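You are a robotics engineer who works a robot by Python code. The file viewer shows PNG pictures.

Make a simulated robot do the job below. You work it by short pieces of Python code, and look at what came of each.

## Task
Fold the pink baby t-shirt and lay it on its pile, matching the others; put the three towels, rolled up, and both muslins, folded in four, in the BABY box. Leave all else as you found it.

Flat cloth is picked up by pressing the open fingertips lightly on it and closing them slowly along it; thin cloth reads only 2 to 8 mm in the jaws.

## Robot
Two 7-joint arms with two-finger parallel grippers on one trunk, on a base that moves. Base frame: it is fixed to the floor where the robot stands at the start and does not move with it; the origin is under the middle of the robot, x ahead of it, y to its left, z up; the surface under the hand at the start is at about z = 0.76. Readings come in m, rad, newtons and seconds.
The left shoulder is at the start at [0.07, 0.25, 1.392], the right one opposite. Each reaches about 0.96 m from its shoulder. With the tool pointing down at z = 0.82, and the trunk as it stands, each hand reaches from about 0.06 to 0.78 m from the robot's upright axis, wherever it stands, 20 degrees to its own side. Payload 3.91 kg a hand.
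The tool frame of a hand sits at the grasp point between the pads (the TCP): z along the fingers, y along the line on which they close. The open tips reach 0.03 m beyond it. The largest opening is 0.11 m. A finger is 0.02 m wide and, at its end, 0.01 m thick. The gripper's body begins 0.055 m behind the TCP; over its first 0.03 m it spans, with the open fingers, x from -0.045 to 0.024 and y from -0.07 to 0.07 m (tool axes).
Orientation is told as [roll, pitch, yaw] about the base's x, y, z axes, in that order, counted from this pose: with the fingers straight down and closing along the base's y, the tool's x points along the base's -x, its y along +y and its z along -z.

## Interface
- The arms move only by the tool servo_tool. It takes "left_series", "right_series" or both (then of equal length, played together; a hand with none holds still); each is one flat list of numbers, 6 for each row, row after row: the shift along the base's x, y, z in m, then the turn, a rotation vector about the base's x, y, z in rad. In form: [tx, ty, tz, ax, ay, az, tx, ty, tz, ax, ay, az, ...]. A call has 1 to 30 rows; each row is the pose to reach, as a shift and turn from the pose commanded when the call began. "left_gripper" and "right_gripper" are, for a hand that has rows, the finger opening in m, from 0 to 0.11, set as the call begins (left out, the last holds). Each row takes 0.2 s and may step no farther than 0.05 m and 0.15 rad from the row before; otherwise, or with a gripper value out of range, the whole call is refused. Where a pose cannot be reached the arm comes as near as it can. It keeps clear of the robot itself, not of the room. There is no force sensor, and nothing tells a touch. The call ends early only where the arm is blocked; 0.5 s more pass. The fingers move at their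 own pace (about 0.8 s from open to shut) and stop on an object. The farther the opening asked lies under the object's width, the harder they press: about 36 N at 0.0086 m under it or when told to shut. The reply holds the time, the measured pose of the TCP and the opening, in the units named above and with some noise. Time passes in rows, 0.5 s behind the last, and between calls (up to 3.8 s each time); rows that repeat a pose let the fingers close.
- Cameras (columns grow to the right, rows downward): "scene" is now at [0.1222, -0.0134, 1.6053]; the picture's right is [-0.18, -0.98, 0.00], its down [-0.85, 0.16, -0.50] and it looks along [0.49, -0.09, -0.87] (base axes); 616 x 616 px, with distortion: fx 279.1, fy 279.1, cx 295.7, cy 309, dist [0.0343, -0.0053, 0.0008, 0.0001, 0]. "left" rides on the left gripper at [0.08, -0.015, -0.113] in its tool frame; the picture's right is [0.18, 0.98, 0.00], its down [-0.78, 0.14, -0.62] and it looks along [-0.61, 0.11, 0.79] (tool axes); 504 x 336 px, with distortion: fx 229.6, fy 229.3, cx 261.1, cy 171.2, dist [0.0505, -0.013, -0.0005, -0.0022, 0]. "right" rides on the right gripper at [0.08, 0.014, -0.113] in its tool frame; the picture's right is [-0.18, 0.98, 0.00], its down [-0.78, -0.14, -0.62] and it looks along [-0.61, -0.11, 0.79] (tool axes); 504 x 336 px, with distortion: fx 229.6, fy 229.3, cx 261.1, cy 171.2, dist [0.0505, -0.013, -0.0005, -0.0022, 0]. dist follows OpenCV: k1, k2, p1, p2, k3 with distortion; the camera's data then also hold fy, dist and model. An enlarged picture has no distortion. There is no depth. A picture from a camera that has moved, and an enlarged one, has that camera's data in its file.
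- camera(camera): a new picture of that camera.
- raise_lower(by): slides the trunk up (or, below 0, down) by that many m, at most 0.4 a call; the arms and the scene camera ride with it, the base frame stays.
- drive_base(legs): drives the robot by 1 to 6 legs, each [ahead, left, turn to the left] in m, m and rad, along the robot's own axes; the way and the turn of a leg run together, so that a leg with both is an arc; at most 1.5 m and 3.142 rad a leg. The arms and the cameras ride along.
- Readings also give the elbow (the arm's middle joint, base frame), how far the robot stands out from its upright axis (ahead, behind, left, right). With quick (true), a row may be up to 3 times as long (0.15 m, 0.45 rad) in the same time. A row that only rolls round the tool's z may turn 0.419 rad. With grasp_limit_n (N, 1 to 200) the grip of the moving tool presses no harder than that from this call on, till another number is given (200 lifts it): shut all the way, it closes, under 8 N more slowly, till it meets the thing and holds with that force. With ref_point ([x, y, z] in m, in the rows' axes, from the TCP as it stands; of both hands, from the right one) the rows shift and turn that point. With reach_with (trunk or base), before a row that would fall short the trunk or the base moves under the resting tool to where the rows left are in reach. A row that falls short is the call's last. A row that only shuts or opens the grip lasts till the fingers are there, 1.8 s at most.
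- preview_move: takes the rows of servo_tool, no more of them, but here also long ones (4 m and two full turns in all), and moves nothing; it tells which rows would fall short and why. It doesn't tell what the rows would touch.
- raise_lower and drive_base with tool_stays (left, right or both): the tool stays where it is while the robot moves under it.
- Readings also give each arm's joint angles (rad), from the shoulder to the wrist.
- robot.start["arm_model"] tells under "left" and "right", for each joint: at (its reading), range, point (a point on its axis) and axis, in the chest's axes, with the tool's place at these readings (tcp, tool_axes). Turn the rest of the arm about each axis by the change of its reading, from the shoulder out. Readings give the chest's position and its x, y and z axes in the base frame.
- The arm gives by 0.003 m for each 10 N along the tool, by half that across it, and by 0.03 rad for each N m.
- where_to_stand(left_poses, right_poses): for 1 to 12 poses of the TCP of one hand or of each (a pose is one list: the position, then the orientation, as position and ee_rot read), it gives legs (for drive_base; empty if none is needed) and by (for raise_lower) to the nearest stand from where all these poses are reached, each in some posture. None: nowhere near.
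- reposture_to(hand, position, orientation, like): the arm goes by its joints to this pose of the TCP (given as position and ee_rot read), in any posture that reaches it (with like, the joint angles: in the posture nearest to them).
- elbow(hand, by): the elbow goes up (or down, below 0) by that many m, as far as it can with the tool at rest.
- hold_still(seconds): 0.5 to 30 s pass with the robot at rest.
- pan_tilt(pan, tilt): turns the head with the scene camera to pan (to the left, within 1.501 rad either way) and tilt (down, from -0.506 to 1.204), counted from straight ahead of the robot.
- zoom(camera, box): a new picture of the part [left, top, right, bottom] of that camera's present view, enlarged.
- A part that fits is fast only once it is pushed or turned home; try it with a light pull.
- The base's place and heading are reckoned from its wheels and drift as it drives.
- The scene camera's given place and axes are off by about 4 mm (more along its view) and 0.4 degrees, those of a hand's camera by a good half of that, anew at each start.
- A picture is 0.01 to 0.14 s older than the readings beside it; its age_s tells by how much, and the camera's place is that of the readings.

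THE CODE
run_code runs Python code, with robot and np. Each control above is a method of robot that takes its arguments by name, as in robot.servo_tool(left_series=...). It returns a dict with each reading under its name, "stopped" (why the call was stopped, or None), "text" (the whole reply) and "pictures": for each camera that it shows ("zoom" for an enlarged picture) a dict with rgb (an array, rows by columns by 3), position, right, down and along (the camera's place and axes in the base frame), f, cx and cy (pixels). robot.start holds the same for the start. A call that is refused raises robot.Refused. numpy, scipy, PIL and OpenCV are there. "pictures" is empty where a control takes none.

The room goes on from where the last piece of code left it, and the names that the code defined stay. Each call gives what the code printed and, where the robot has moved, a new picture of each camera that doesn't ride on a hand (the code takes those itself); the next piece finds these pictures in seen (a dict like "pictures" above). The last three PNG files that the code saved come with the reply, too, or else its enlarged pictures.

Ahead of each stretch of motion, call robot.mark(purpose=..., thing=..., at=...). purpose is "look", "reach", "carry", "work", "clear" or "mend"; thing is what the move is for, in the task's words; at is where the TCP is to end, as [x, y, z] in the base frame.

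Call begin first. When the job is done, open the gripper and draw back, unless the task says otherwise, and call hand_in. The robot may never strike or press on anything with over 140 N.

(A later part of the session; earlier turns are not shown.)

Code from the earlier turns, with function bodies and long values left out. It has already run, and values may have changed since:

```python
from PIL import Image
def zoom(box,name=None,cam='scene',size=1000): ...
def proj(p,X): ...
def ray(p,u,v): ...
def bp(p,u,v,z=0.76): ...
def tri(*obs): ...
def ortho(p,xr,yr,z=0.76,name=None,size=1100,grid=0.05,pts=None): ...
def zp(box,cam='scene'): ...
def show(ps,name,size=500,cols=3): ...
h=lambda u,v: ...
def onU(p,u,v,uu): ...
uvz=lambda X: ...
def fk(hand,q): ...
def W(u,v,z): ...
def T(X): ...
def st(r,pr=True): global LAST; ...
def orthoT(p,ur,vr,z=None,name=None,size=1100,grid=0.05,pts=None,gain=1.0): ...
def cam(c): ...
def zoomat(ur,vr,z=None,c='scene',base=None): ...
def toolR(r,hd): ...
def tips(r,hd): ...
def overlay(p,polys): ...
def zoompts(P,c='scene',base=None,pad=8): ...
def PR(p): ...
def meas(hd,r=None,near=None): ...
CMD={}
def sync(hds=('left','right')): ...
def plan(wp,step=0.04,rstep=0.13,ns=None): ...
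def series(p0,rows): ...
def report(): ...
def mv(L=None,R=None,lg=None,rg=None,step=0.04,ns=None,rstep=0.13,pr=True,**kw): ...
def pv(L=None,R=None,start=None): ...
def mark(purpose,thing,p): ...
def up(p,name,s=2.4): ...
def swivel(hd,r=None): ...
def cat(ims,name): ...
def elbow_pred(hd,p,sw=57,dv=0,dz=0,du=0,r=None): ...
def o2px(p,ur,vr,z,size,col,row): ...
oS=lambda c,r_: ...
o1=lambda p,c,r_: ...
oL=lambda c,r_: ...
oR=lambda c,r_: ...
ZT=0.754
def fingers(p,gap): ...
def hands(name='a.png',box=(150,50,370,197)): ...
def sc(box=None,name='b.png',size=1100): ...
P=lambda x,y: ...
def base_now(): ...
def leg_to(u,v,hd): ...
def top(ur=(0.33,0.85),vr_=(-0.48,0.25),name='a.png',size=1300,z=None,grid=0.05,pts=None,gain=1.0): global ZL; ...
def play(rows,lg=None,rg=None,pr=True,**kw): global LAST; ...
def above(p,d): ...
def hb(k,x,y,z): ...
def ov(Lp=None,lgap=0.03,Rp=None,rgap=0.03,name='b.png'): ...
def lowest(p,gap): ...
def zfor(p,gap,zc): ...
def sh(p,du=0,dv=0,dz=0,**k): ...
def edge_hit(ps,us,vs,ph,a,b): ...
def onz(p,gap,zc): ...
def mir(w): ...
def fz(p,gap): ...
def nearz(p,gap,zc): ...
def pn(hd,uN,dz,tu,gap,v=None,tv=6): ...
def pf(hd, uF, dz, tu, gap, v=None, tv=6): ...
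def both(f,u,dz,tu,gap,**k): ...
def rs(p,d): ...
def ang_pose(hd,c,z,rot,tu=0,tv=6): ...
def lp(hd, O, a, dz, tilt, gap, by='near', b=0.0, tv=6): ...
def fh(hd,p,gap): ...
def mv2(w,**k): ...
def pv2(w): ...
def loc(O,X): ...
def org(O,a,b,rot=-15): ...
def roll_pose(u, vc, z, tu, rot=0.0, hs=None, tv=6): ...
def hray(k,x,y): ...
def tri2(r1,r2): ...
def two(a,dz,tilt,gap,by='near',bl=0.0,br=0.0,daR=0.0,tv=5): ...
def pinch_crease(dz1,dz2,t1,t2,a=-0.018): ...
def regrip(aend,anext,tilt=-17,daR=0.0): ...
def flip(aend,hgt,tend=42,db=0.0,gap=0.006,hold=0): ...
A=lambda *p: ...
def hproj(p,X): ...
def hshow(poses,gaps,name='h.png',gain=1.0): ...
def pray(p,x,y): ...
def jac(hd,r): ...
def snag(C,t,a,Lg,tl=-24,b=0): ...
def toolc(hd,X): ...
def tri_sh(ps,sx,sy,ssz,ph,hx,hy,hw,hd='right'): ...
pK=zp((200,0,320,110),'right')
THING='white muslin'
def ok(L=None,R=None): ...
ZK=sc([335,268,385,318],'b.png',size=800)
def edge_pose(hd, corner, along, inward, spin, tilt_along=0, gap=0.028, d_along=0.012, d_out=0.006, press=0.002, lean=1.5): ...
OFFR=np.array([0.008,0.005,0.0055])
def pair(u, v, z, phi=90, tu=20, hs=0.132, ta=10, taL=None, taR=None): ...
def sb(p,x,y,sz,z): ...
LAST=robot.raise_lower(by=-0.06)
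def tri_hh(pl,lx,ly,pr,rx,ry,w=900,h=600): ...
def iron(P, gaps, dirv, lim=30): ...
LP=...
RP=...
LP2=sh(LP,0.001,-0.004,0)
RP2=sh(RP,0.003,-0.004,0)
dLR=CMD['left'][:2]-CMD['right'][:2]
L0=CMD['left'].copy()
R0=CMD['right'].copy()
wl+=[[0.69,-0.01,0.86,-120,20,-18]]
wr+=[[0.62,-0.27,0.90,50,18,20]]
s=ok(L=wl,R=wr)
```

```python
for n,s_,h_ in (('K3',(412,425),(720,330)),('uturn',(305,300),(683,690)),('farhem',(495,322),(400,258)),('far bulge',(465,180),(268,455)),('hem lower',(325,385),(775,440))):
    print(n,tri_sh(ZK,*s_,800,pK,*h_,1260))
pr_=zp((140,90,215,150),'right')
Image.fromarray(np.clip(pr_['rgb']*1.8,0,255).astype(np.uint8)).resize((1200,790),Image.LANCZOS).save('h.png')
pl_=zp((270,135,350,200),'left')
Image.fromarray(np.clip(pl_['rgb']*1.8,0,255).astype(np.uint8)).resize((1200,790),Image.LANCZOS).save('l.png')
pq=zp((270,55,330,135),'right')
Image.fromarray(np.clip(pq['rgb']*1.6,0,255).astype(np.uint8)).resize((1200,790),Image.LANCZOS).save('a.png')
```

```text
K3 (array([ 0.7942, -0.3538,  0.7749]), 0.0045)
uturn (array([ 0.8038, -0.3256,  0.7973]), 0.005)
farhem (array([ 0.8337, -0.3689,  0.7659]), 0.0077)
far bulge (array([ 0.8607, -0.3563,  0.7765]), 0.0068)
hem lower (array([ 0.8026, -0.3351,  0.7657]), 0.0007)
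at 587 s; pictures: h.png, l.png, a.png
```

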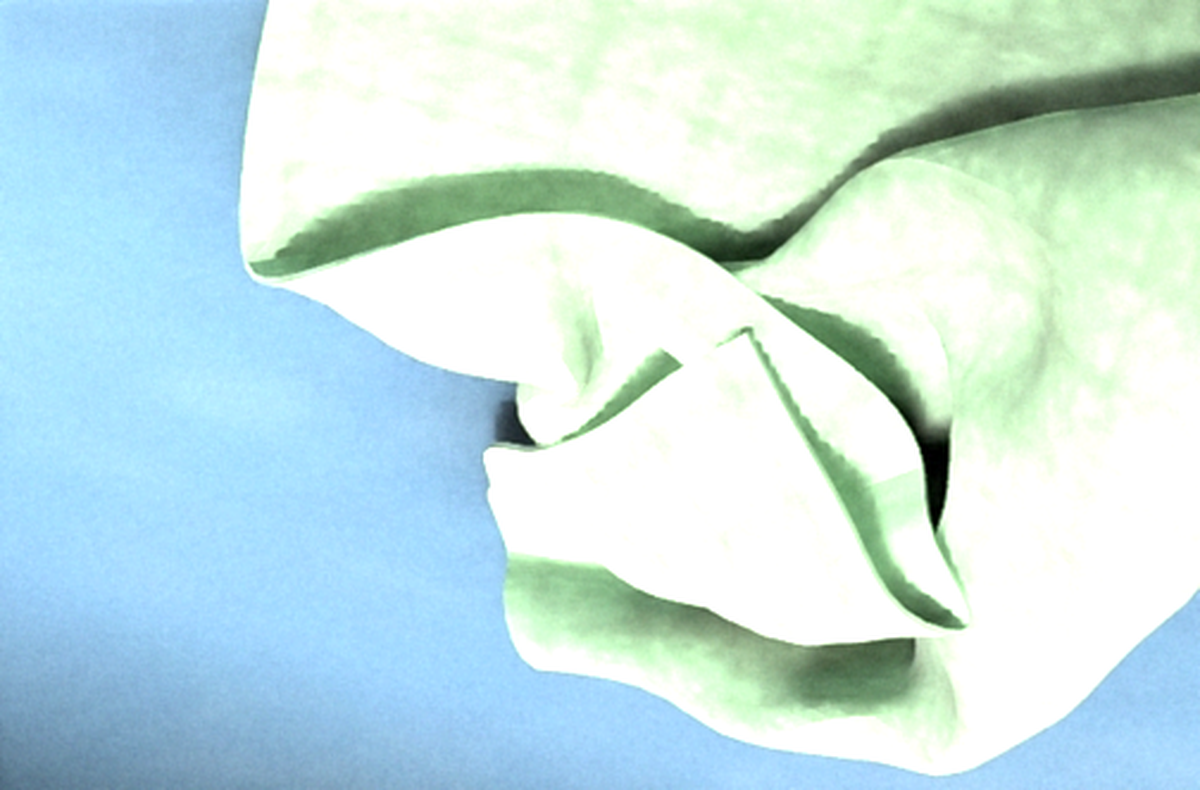

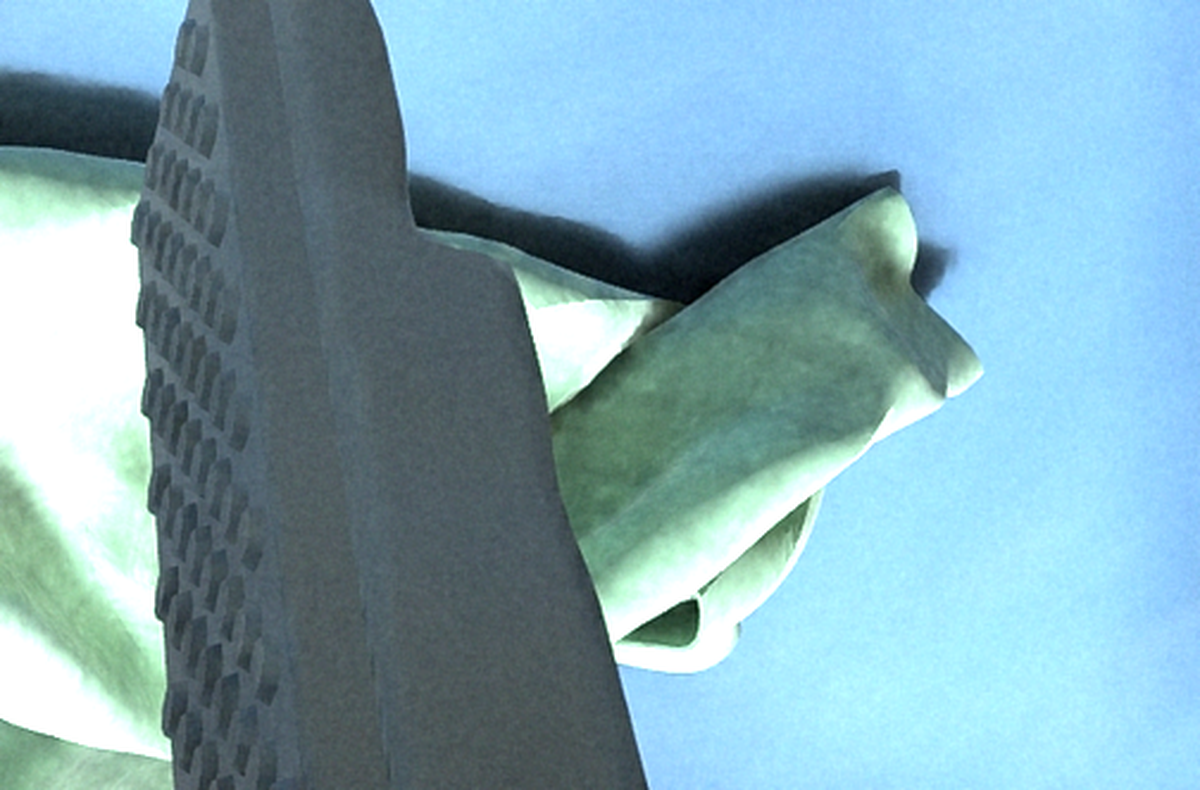

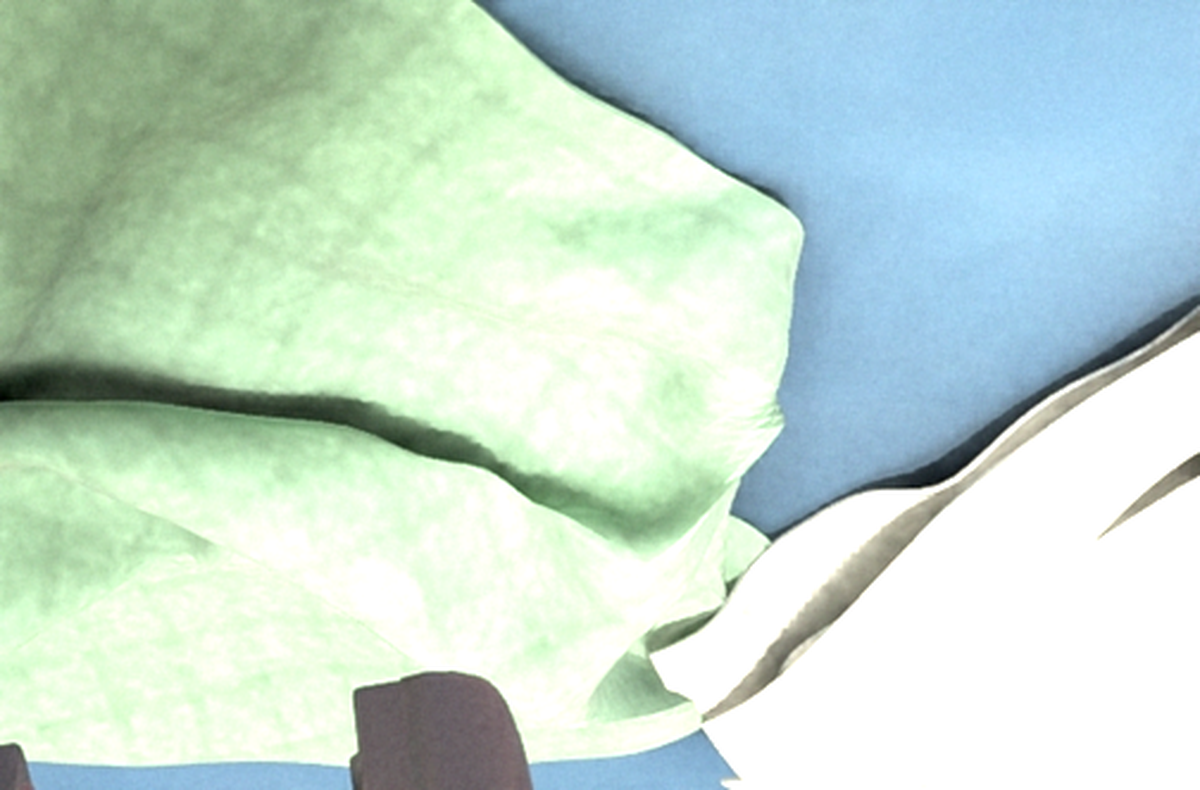

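```python
report()
ps=top((0.45,0.90),(-0.45,0.10),name='a.png')
hp=hands('b.png')
```

```text
t=587.0 | L [ 0.69  -0.01   0.859] [-120   20  -18] err(mm) [-0.1  0.  -0.9] gap 0.0218 el [0.31 0.24 1.17] | R [ 0.621 -0.271  0.899] [50 18 20] err(mm) [ 0.9 -0.6 -1.4] gap 0.0218 el [ 0.64 -0.69  1.18] 
at 587 s; pictures: a.png, b.png
```

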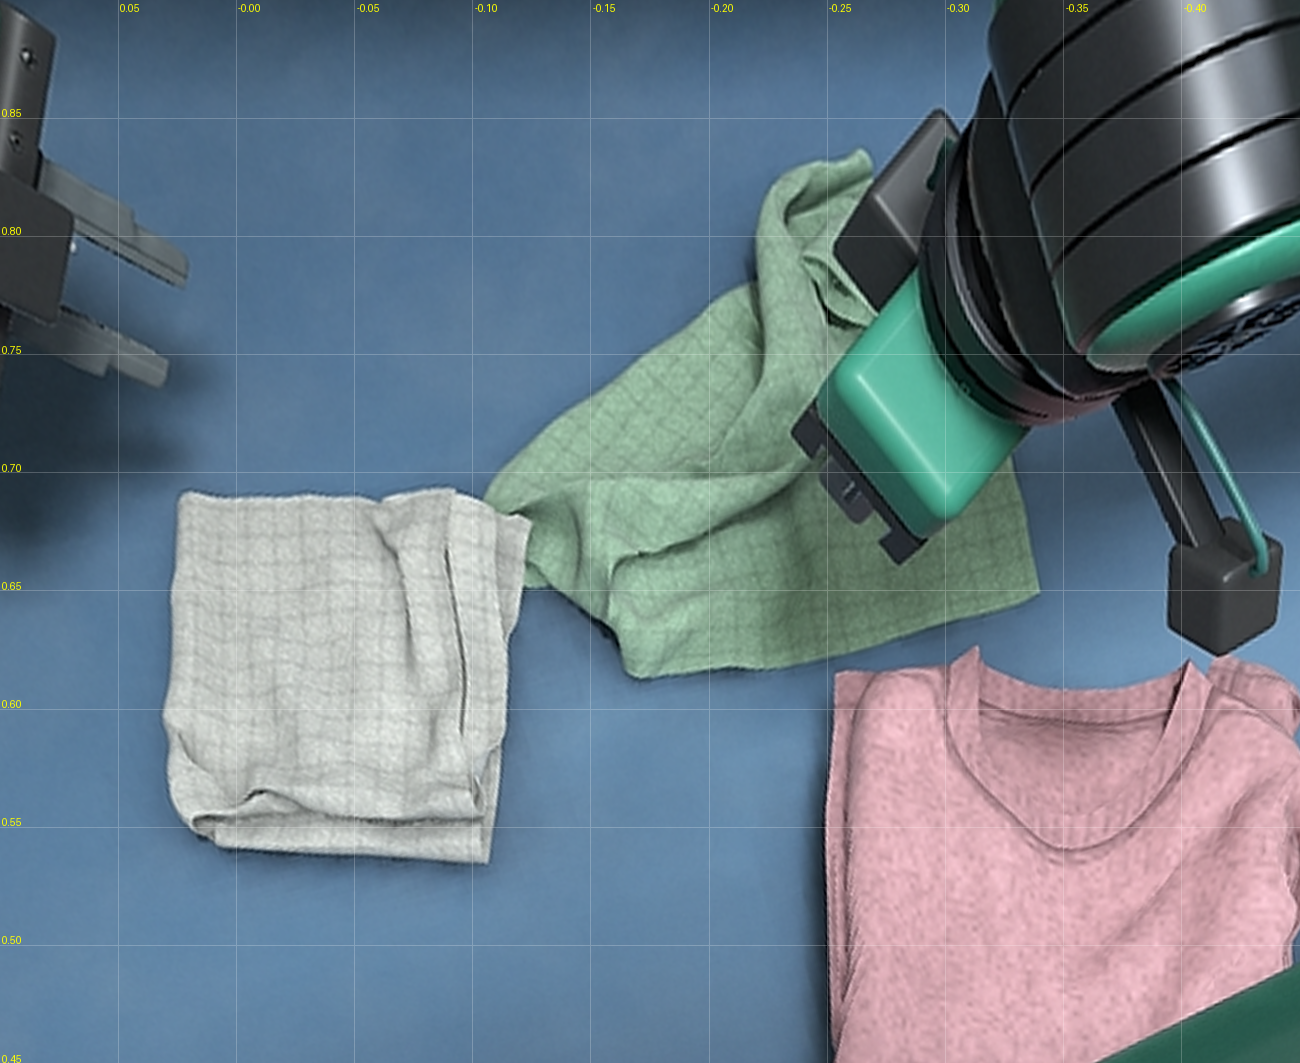

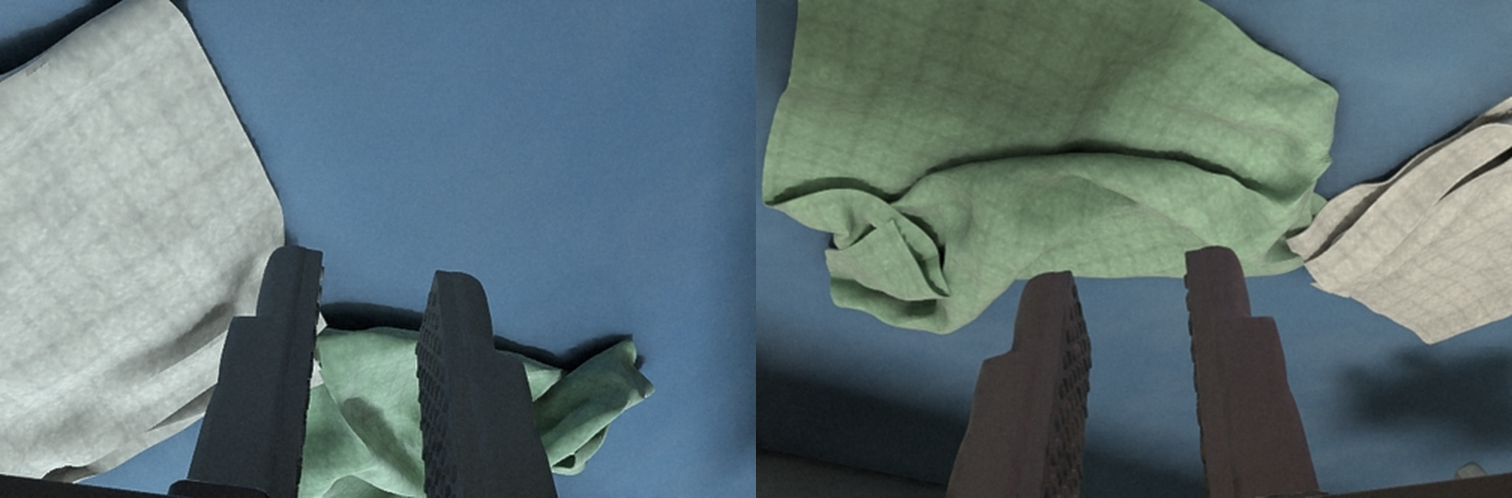

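```python
pr_=zp((145,90,225,160),'right'); Image.fromarray(pr_['rgb']).resize((1200,int(1200*pr_['rgb'].shape[0]/pr_['rgb'].shape[1])),Image.LANCZOS).save('a.png'); print(pr_['rgb'].shape)
pl_=zp((280,130,360,200),'left'); Image.fromarray(pl_['rgb']).resize((1200,int(1200*pl_['rgb'].shape[0]/pl_['rgb'].shape[1])),Image.LANCZOS).save('b.png'); print(pl_['rgb'].shape)
pf=zp((130,10,380,176),'right'); orthoT(pf,(0.58,0.86),(-0.40,-0.06),name='c.png',size=1200,z=0.762)
```

```text
(332, 504, 3)
(332, 504, 3)
at 587 s; pictures: a.png, b.png, c.png
```

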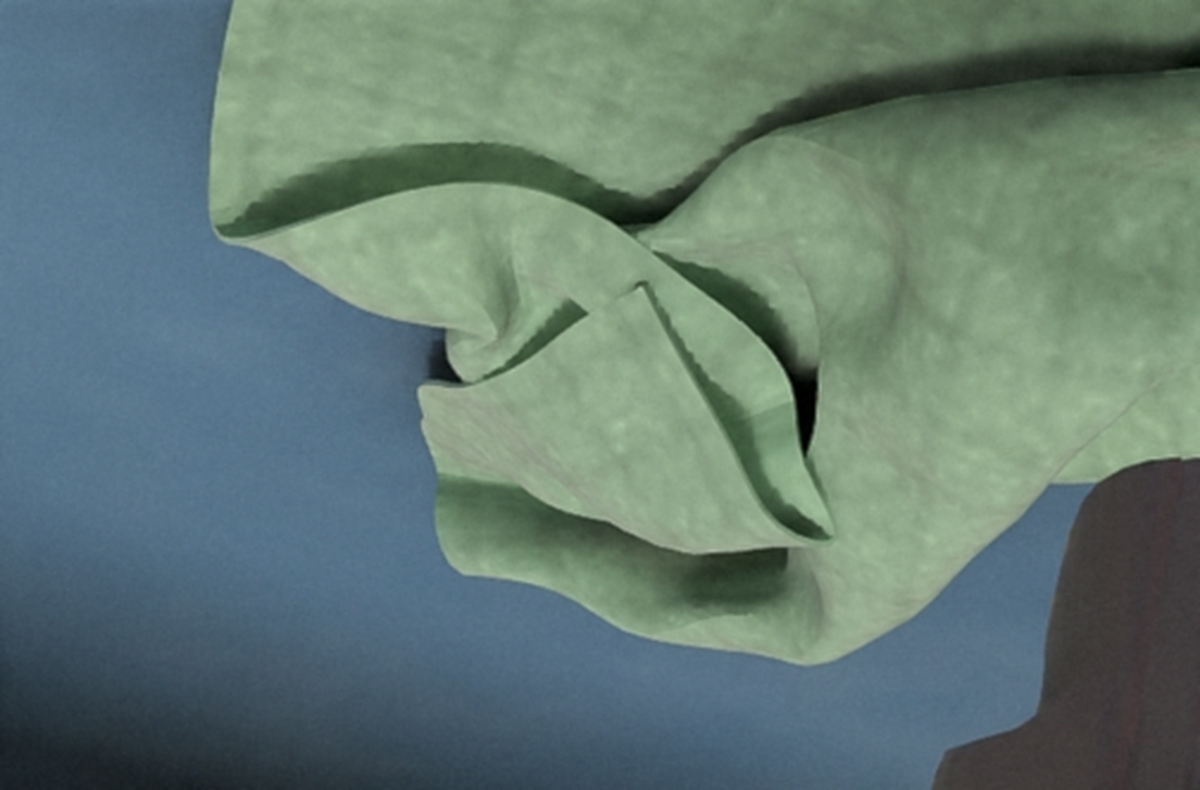

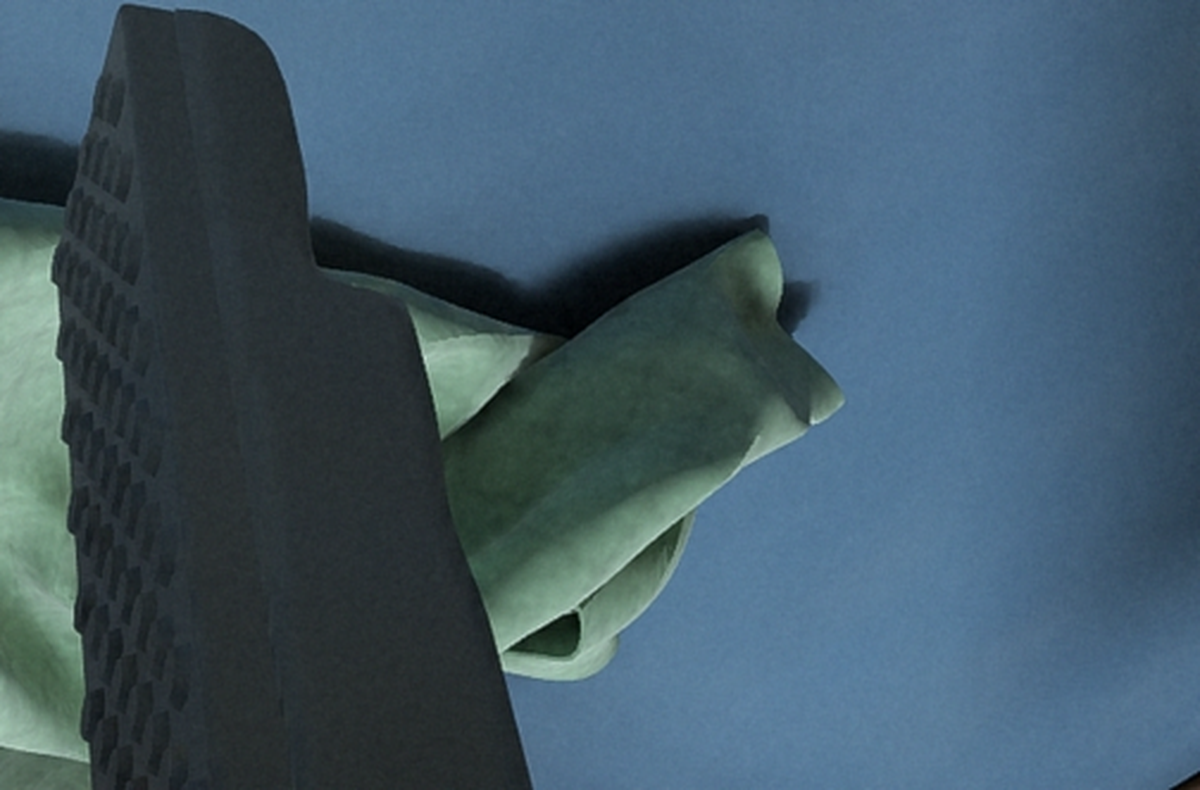

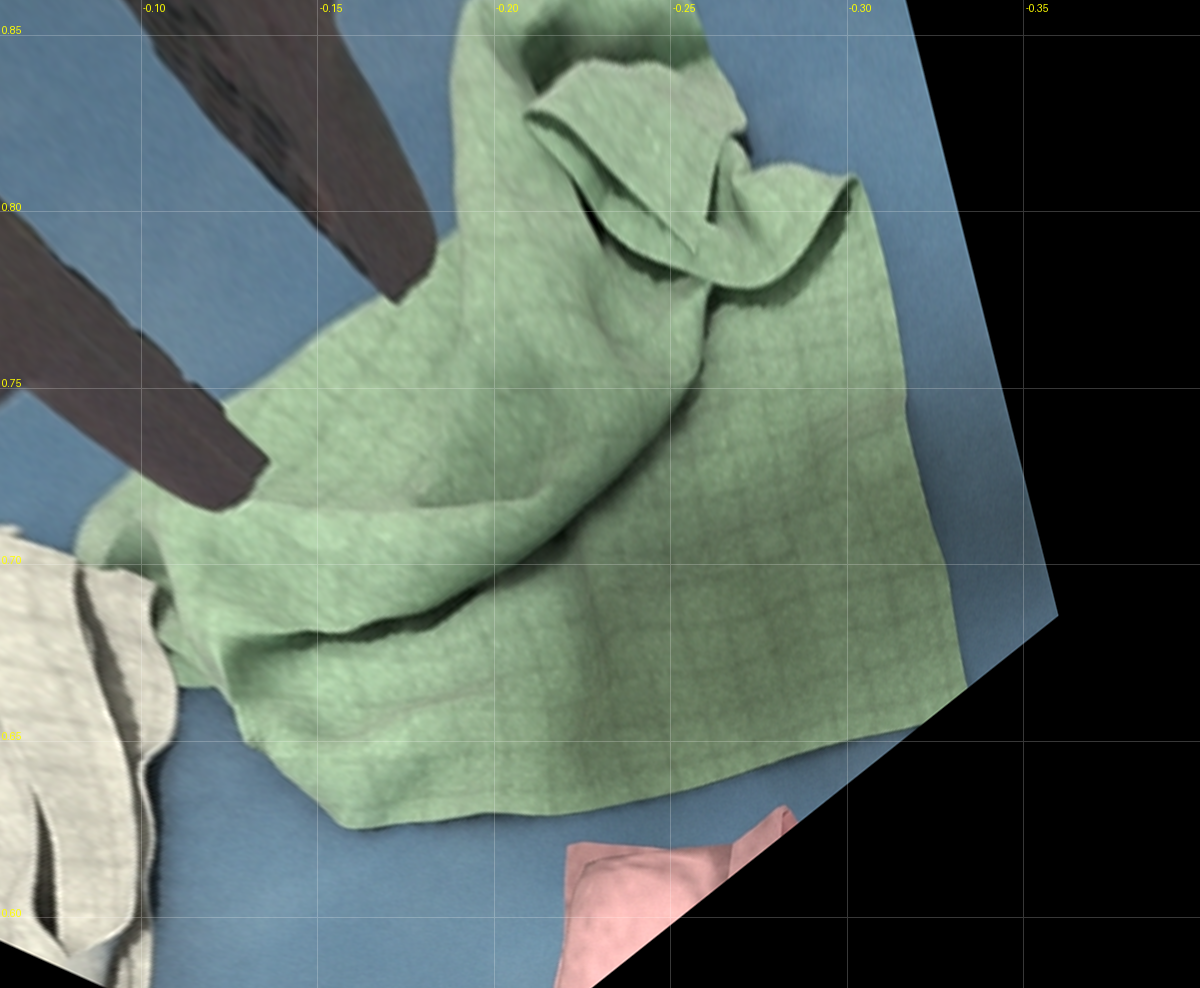

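```python
am=robot.start['arm_model']
for h in ('left','right'):
    js=am[h]['joints'] if isinstance(am[h],dict) and 'joints' in am[h] else am[h]
    print(h,[np.round(np.degrees(j['range'])).tolist() for j in js] if isinstance(js,list) else js)
print([k for k in LAST.keys()])
for k in LAST:
    if 'joint' in k: print(k,np.round(np.degrees(LAST[k])))
```

```text
left {'at': [0.47665, 0.29025, -0.50841, 1.75161, 0.51854, -2.01184, 0.59516], 'range': [[-1.15192, 2.96706], [-0.40143, 2.56563], [-2.56563, 2.56563], [0.03491, 2.51327], [-2.86234, 2.86234], [-2.00713, 2.00713], [-3.00197, 3.00197]], 'point': [[0.0649, 0.1753, 0.0005], [0.0649, 0.2509, 0.0004], [0.118, 0.2852, -0.1016], [0.2588, 0.3558, -0.3339], [0.3588, 0.2994, -0.2989], [0.5464, 0.171, -0.1911], [0.5465, 0.1709, -0.2461]], 'axis': [[0.0, -1.0, 0.0006], [0.8868, 0.0003, 0.4621], [-0.4427, -0.2857, 0.8499], [-0.3162, -0.8372, -0.4461], [-0.7458, 0.5101, -0.4286], [-0.5653, -0.8249, 0.0019], [-0.0006, 0.0026, 1.0]], 'slides': [False, False, False, False, False, False, False], 'tcp': [0.5465, 0.1705, -0.3811], 'tool_axes': [[-1.0, 0.0056, -0.0006], [0.0056, 1.0, -0.0026], [0.0006, -0.0026, -1.0]]}
right {'at': [0.66654, 0.66986, -0.7559, 1.49732, 0.88925, -1.63153, 0.51679], 'range': [[-1.15192, 2.96706], [-0.40143, 2.56563], [-2.56563, 2.56563], [0.03491, 2.51327], [-2.86234, 2.86234], [-2.00713, 2.00713], [-3.00197, 3.00197]], 'point': [[0.0649, -0.1735, 0.0007], [0.0649, -0.2491, 0.0007], [0.1233, -0.3237, -0.0729], [0.2764, -0.4869, -0.2425], [0.3877, -0.4419, -0.2463], [0.6061, -0.3185, -0.2281], [0.6069, -0.3186, -0.2831]], 'axis': [[0.0, -1.0, 0.0006], [-0.7837, -0.0004, -0.6212], [0.487, -0.6212, -0.614], [0.257, -0.5699, 0.7805], [0.8683, 0.4908, 0.0725], [0.4914, -0.8709, 0.0094], [0.015, -0.0023, -0.9999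]], 'slides': [False, False, False, False, False, False, False], 'tcp': [0.609, -0.3189, -0.4181], 'tool_axes': [[-0.9999, 0.003, -0.015], [0.003, 1.0, -0.0023], [0.015, -0.0023, -0.9999]]}
['stopped', 'text', 'time', 'left_position', 'left_ee_rot', 'left_finger_gap', 'left_joint angles', 'left_elbow', 'right_position', 'right_ee_rot', 'right_finger_gap', 'right_joint angles', 'right_elbow', "left joints allow a turn about the tool's z of", "right joints allow a turn about the tool's z of", 'trunk travel left (down, up)', 'robot x, y, heading', 'stands out', 'chest position', 'chest axes', 'head pan, tilt', 'pictures']
left_joint angles [  80.   27. -102.   86.   87.  -47.  -88.]
right_joint angles [  79.   54. -105.  133.   44.  -65.   66.]
left joints allow a turn about the tool's z of [  80. -260.]
right joints allow a turn about the tool's z of [ 190. -260.]
at 587 s; pictures: none, as the robot has not moved
```

```python
THING='green muslin'
L1=[0.72,-0.12,0.865,-140,20,-12];L2=[0.752,-0.262,0.835,-165,20,0]
R1=[0.615,-0.33,0.90,25,20,20];R2=[0.615,-0.37,0.885,8,20,18]
print(ok(L=[L1,L2],R=[R1,R2]),elbow_pred('left',L2,88),elbow_pred('right',R2,88))
mark('reach','green muslin',L2)
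mv(L=[L1,L2],R=[R1,R2],lg=0.026,rg=0.028)
hp=hands('a.png')
pl_=zp((215,85,315,151),'left'); Image.fromarray(pl_['rgb']).resize((1200,790),Image.LANCZOS).save('b.png')
ps=top((0.55,0.90),(-0.42,-0.05),name='c.png',size=1000)
```

```text
OK (array([0.439, 0.008, 1.125]), np.float64(0.673), np.float64(1.12)) (array([ 0.545, -0.803,  1.127]), np.float64(0.313), np.float64(1.15))
t=589.2 | L [ 0.752 -0.261  0.834] [-165   20    0] err(mm) [-0.4  0.9 -0.8] gap 0.0255 el [0.45 0.   1.18] | R [ 0.616 -0.37   0.884] [ 8 20 18] err(mm) [ 0.8  0.1 -1.1] gap 0.0278 el [ 0.57 -0.79  1.18]
at 589 s; pictures: scene, a.png, b.png, c.png
```

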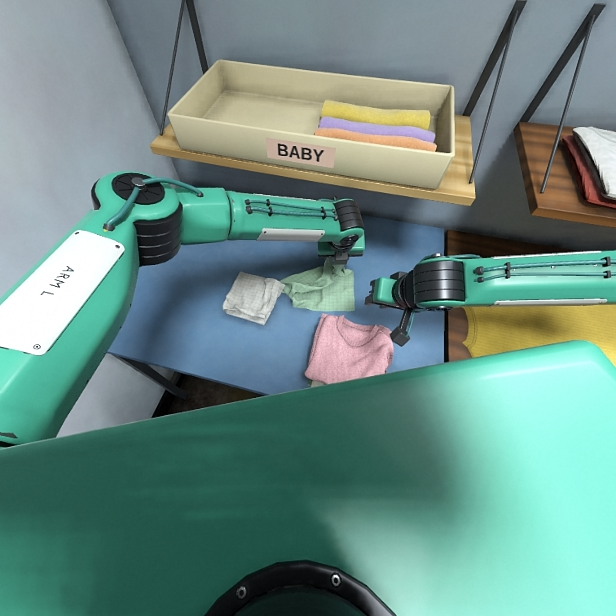

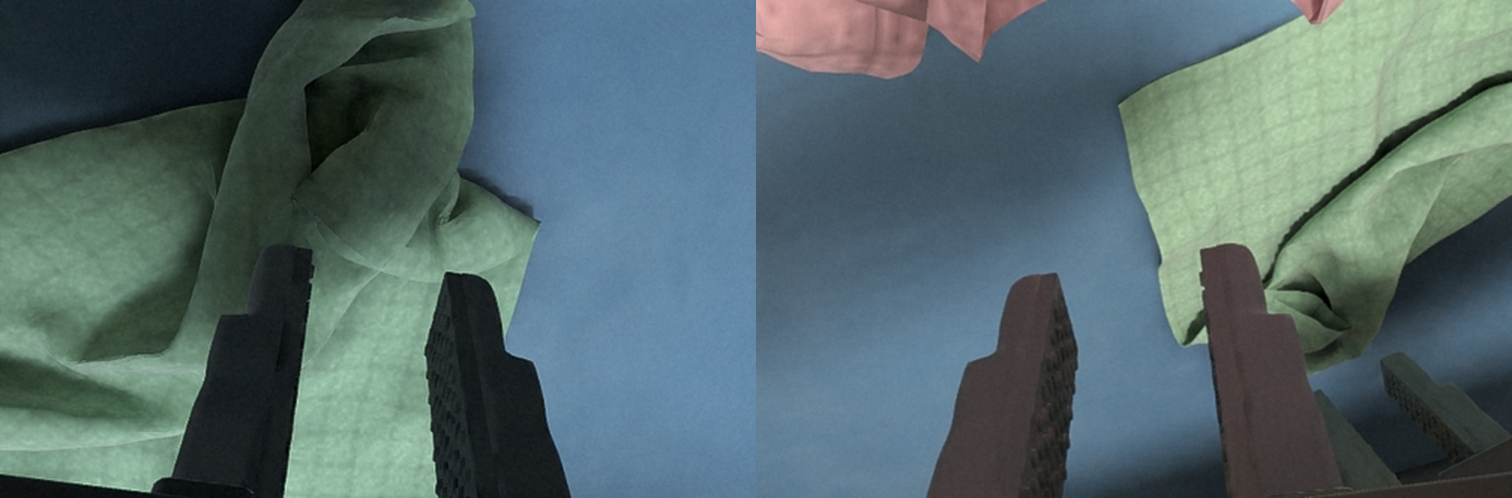

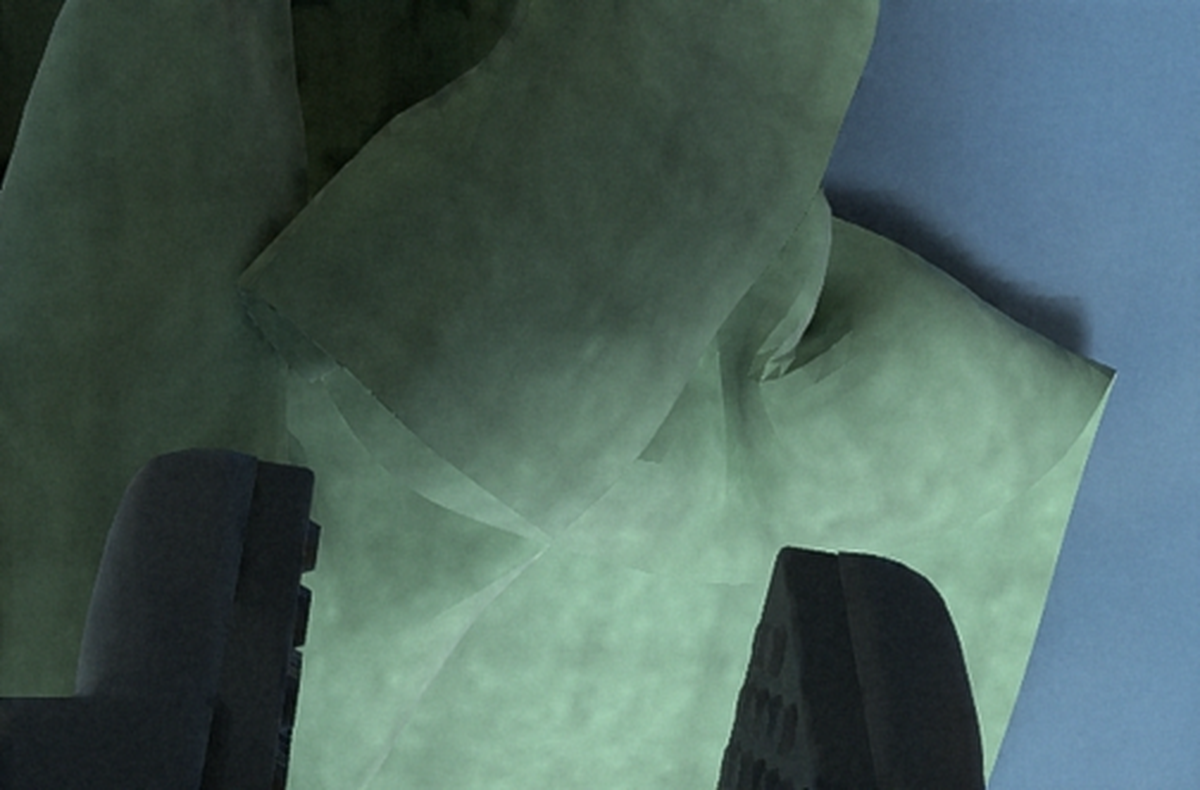

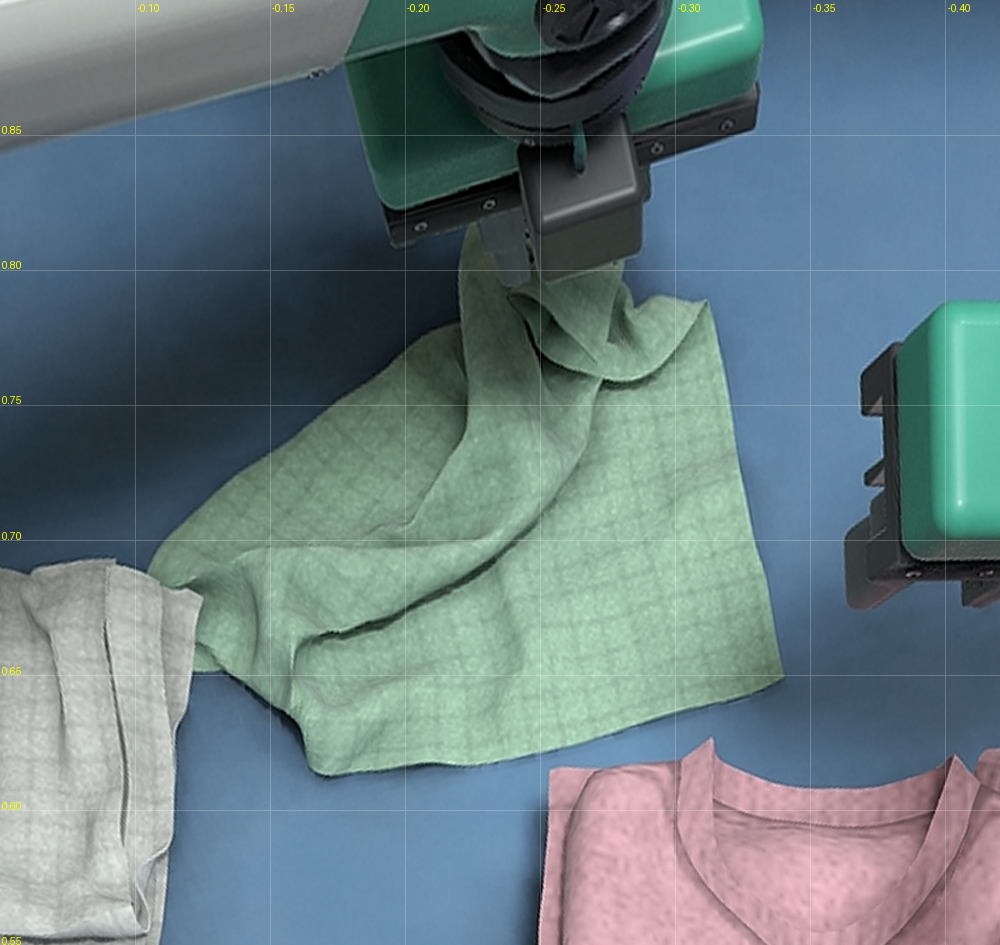

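```python
def tl(lx,ly,rx,ry): return tri_hh(pl_,lx,ly,pr_,rx,ry,w=1200,h=790)
print('K3',tl(548,541,643,285))
print('Uturn',tl(240,285,833,540))
print('fold1',tl(1114,373,216,232))
print('pleat',tl(762,380,497,338))
print('cross',tl(640,460,587,315))
# scene ortho -> ray
def sray(x,y,ur=(0.55,0.90),vr=(-0.42,-0.05),size=1000):
    res=max(ur[1]-ur[0],vr[1]-vr[0])/size;X=W(ur[1]-y*res,vr[1]-x*res,ZT);o=np.array(ZL['position']);
    o=T(o);d=T(X)-o;return o,d/np.linalg.norm(d)
def lray(p,x,y,w=1200,h=790): return pray(p,x*p['rgb'].shape[1]/w,y*p['rgb'].shape[0]/h)
print(lray(pl_,548,541),sray(598,360))
for n,a,b in (('K3',(548,541),(598,360)),('U',(240,285),(511,294)),('fold1',(1114,373),(708,299)),('pleat',(762,380),(630,337))):
    print(n,tri2(lray(pl_,*a),sray(*b)))
pr2=zp((290,110,350,150),'right'); Image.fromarray(pr2['rgb']).resize((1200,790),Image.LANCZOS).save('a.png')
z_=sc([320,255,360,295],'b.png',1000)
```

```text
K3 (array([ 0.7528, -0.27  ,  0.7786]), 0.0043)
Uturn (array([ 0.7625, -0.2395,  0.7975]), 0.0036)
fold1 (array([ 0.7822, -0.3096,  0.7702]), 0.0049)
pleat (array([ 0.7704, -0.2801,  0.7797]), 0.0043)
cross (array([ 0.7611, -0.2736,  0.7793]), 0.0035)
(array([ 0.77472513, -0.22405642,  1.        ]), array([-0.1010245 , -0.19380967, -0.97582368])) (array([ 0.22498914, -0.28555612,  1.4448    ]), array([ 0.61706302,  0.01628171, -0.78674528]))
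K3 (array([ 0.7515, -0.2704,  0.7729]), 0.0026)
U (array([ 0.7614, -0.2399,  0.79  ]), 0.0032)
fold1 (array([ 0.7817, -0.3109,  0.7627]), 0.0017)
pleat (array([ 0.7692, -0.2829,  0.7616]), 0.0005)
at 589 s; pictures: a.png, b.png
```

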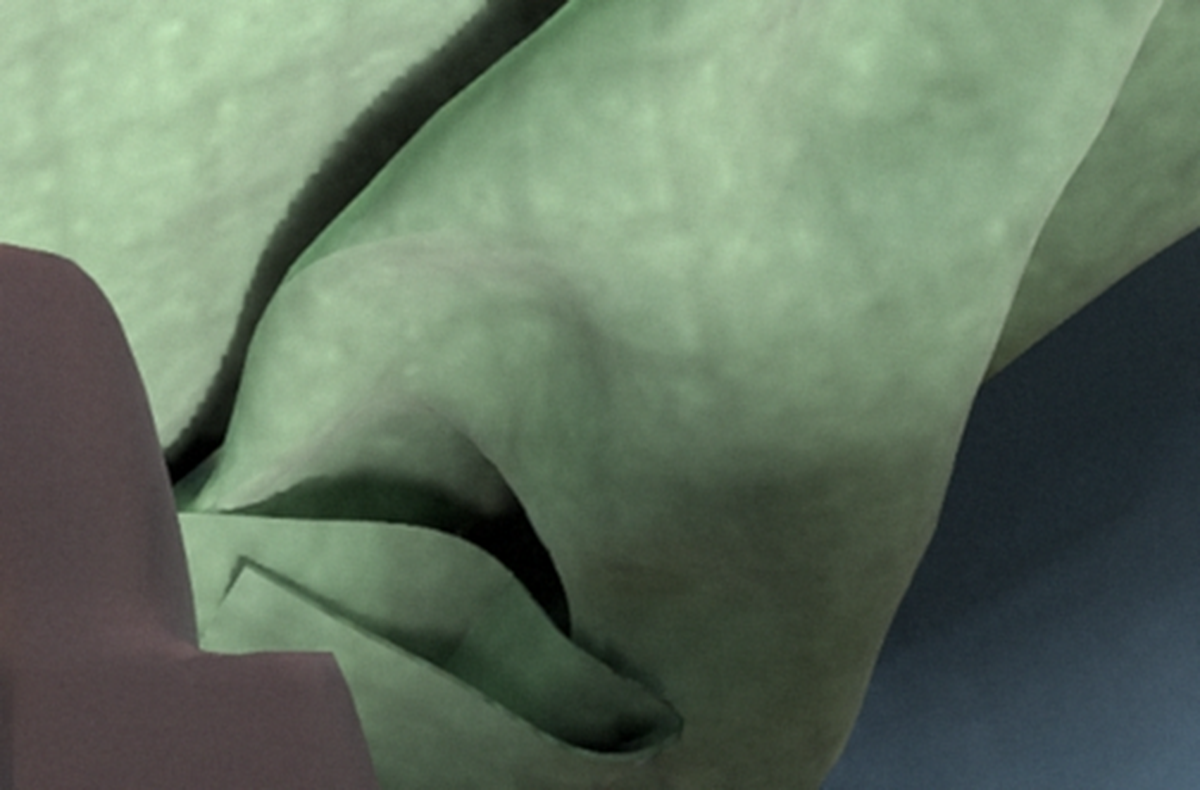

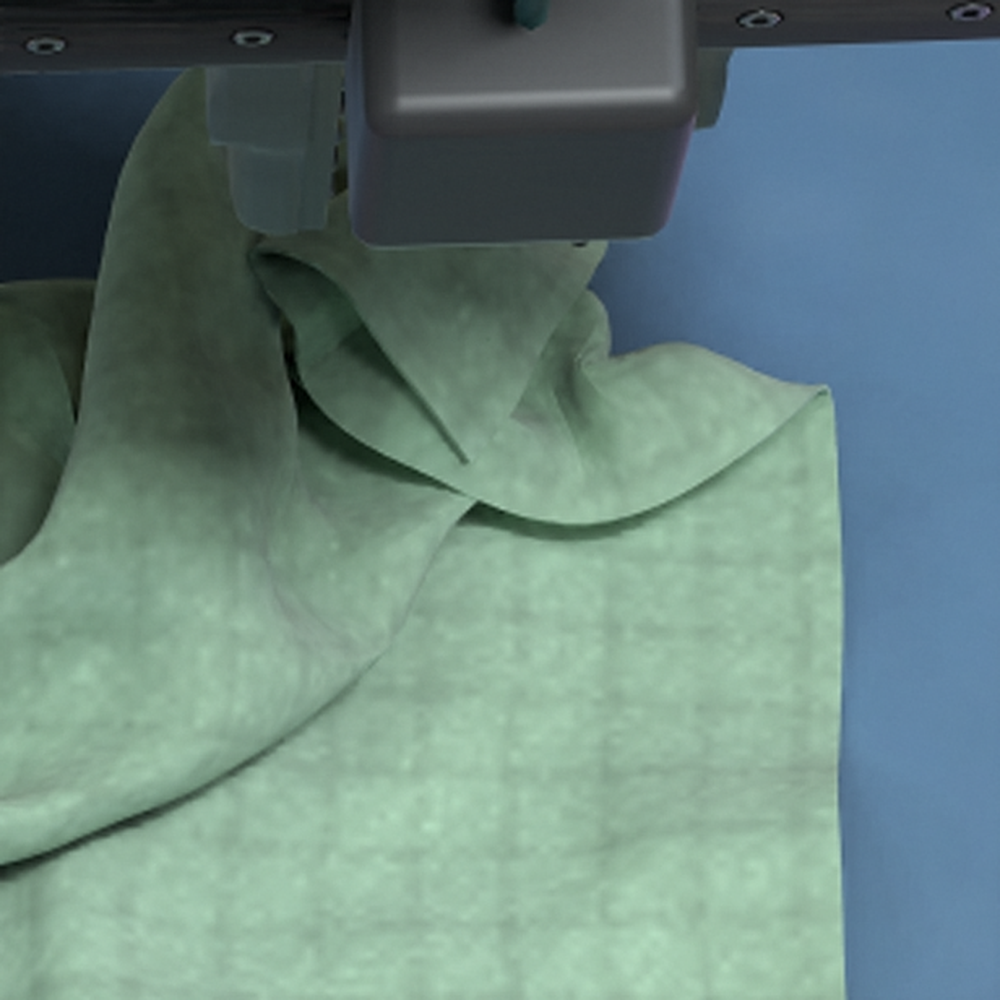

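```python
def dense(c,n=60):
    c=np.array(c,float);t=np.linspace(0,len(c)-1,n*len(c));return np.array([np.interp(t,np.arange(len(c)),c[:,i]) for i in(0,1)]).T
def zr(x,y): return pray(z_,x*616/1000,y*616/1000)
def rr(x,y):
    o,d=lray(pr_,x,y);return o-OFFR,d
# calibrate the scene ray offset on K3
print(tri2(lray(pl_,548,541),zr(467,463)),tri2(lray(pl_,240,285),zr(252,250)),tri2(lray(pl_,1114,373),zr(830,388)))
def gapvec(r1,r2):
    (p,d),(q,e)=r1,r2;t=np.linalg.lstsq(np.array([d,-e]).T,q-p,rcond=None)[0];return (p+t[0]*d)-(q+t[1]*e)
off=np.mean([gapvec(lray(pl_,548,541),zr(467,463)),gapvec(lray(pl_,240,285),zr(252,250)),gapvec(lray(pl_,1114,373),zr(830,388))],0);print(off)
def match(lc,scv):
    out=[]
    for p in lc:
        r1=lray(pl_,*p);best=min((tri2(r1,(zr(*q)[0]+off,zr(*q)[1])) for q in dense(scv,25)),key=lambda a:a[1]);out.append(best[0]);print(p,best)
    return np.array(out)
print('lower');LH=match([(980,520),(750,582),(620,568),(480,520),(420,495),(370,445),(325,385)],[(830,390),(700,487),(600,522),(520,517),(470,497),(380,455),(305,400),(297,360),(280,310),(252,255)])
print('A');HA=match([(548,541),(470,480),(400,420),(335,360),(280,305)],[(467,463),(410,380),(350,300),(310,262),(270,248)])
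print('B');HB=match([(640,460),(715,345),(770,260),(822,180)],[(467,463),(513,412),(540,355),(575,305),(605,250)])
```

```text
(array([ 0.7512, -0.2705,  0.7711]), 0.0019) (array([ 0.7613, -0.2397,  0.7894]), 0.0025) (array([ 0.7817, -0.3111,  0.7618]), 0.0016)
[-0.00047101  0.00191152 -0.0003274 ]
lower
(980, 520) (array([ 0.766 , -0.303 ,  0.7678]), 0.0002)
(750, 582) (array([ 0.7536, -0.2883,  0.7637]), 0.0001)
(620, 568) (array([ 0.7505, -0.2775,  0.7637]), 0.0001)
(480, 520) (array([ 0.7502, -0.2643,  0.7681]), 0.0)
(420, 495) (array([ 0.7504, -0.2588,  0.7698]), 0.0001)
(370, 445) (array([ 0.7526, -0.2534,  0.771 ]), 0.0001)
(325, 385) (array([ 0.7556, -0.2483,  0.7719]), 0.0)
A
(548, 541) (array([ 0.751 , -0.2695,  0.771 ]), 0.0001)
(470, 480) (array([ 0.754 , -0.2602,  0.7811]), 0.0)
(400, 420) (array([ 0.7567, -0.2526,  0.788 ]), 0.0)
(335, 360) (array([ 0.7591, -0.2463,  0.7914]), 0.0)
(280, 305) (array([ 0.761 , -0.2414,  0.7902]), 0.0)
B
(640, 460) (array([ 0.7598, -0.2735,  0.7723]), 0.0)
(715, 345) (array([ 0.7703, -0.2754,  0.772 ]), 0.0001)
(770, 260) (array([ 0.7779, -0.2772,  0.7702]), 0.0)
(822, 180) (array([ 0.7851, -0.2786,  0.7692]), 0.0001)
at 589 s; pictures: none, as the robot has not moved
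```

```python
PK=np.array([0.758,-0.2638,0.7765,-135,10.6,10.6])
A1=PK+np.array([-0.004,-0.004,0.021,0,0,0])
print(ok(L=[A1,PK]),elbow_pred('left',PK,88))
mark('reach','green muslin',PK)
mv(L=[A1],lg=0.030)
hp=hands('c.png')
hshow([PK,None],[0.030,0],name='a.png',gain=1.4)
z2=sc([320,255,360,295],'b.png',900)
pr2=zp((290,110,350,150),'right'); Image.fromarray(pr2['rgb']).resize((1200,790),Image.LANCZOS).save('c.png')
```

```text
left hand would fall short: row 2 (row 2: the arm would meet the robot's body; short by 0.014 m and 0.0 rad; the last pose is in reach with the trunk moved by -0.1 m; with reach_with the robot looks for a place from which the rows are in reach) (array([ 0.44 , -0.087,  1.101]), np.float64(0.738), np.float64(1.24))
t=590.7 | L [ 0.754 -0.267  0.796] [-135   10   11] err(mm) [ 0.4  0.5 -1.5] gap 0.0296 el [ 0.45 -0.07  1.13] | R [ 0.616 -0.371  0.883] [ 8 20 18] err(mm) [ 0.9 -0.9 -1.7] gap 0.0278 el [ 0.57 -0.79  1.18]
at 591 s; pictures: scene, a.png, b.png, c.png
```

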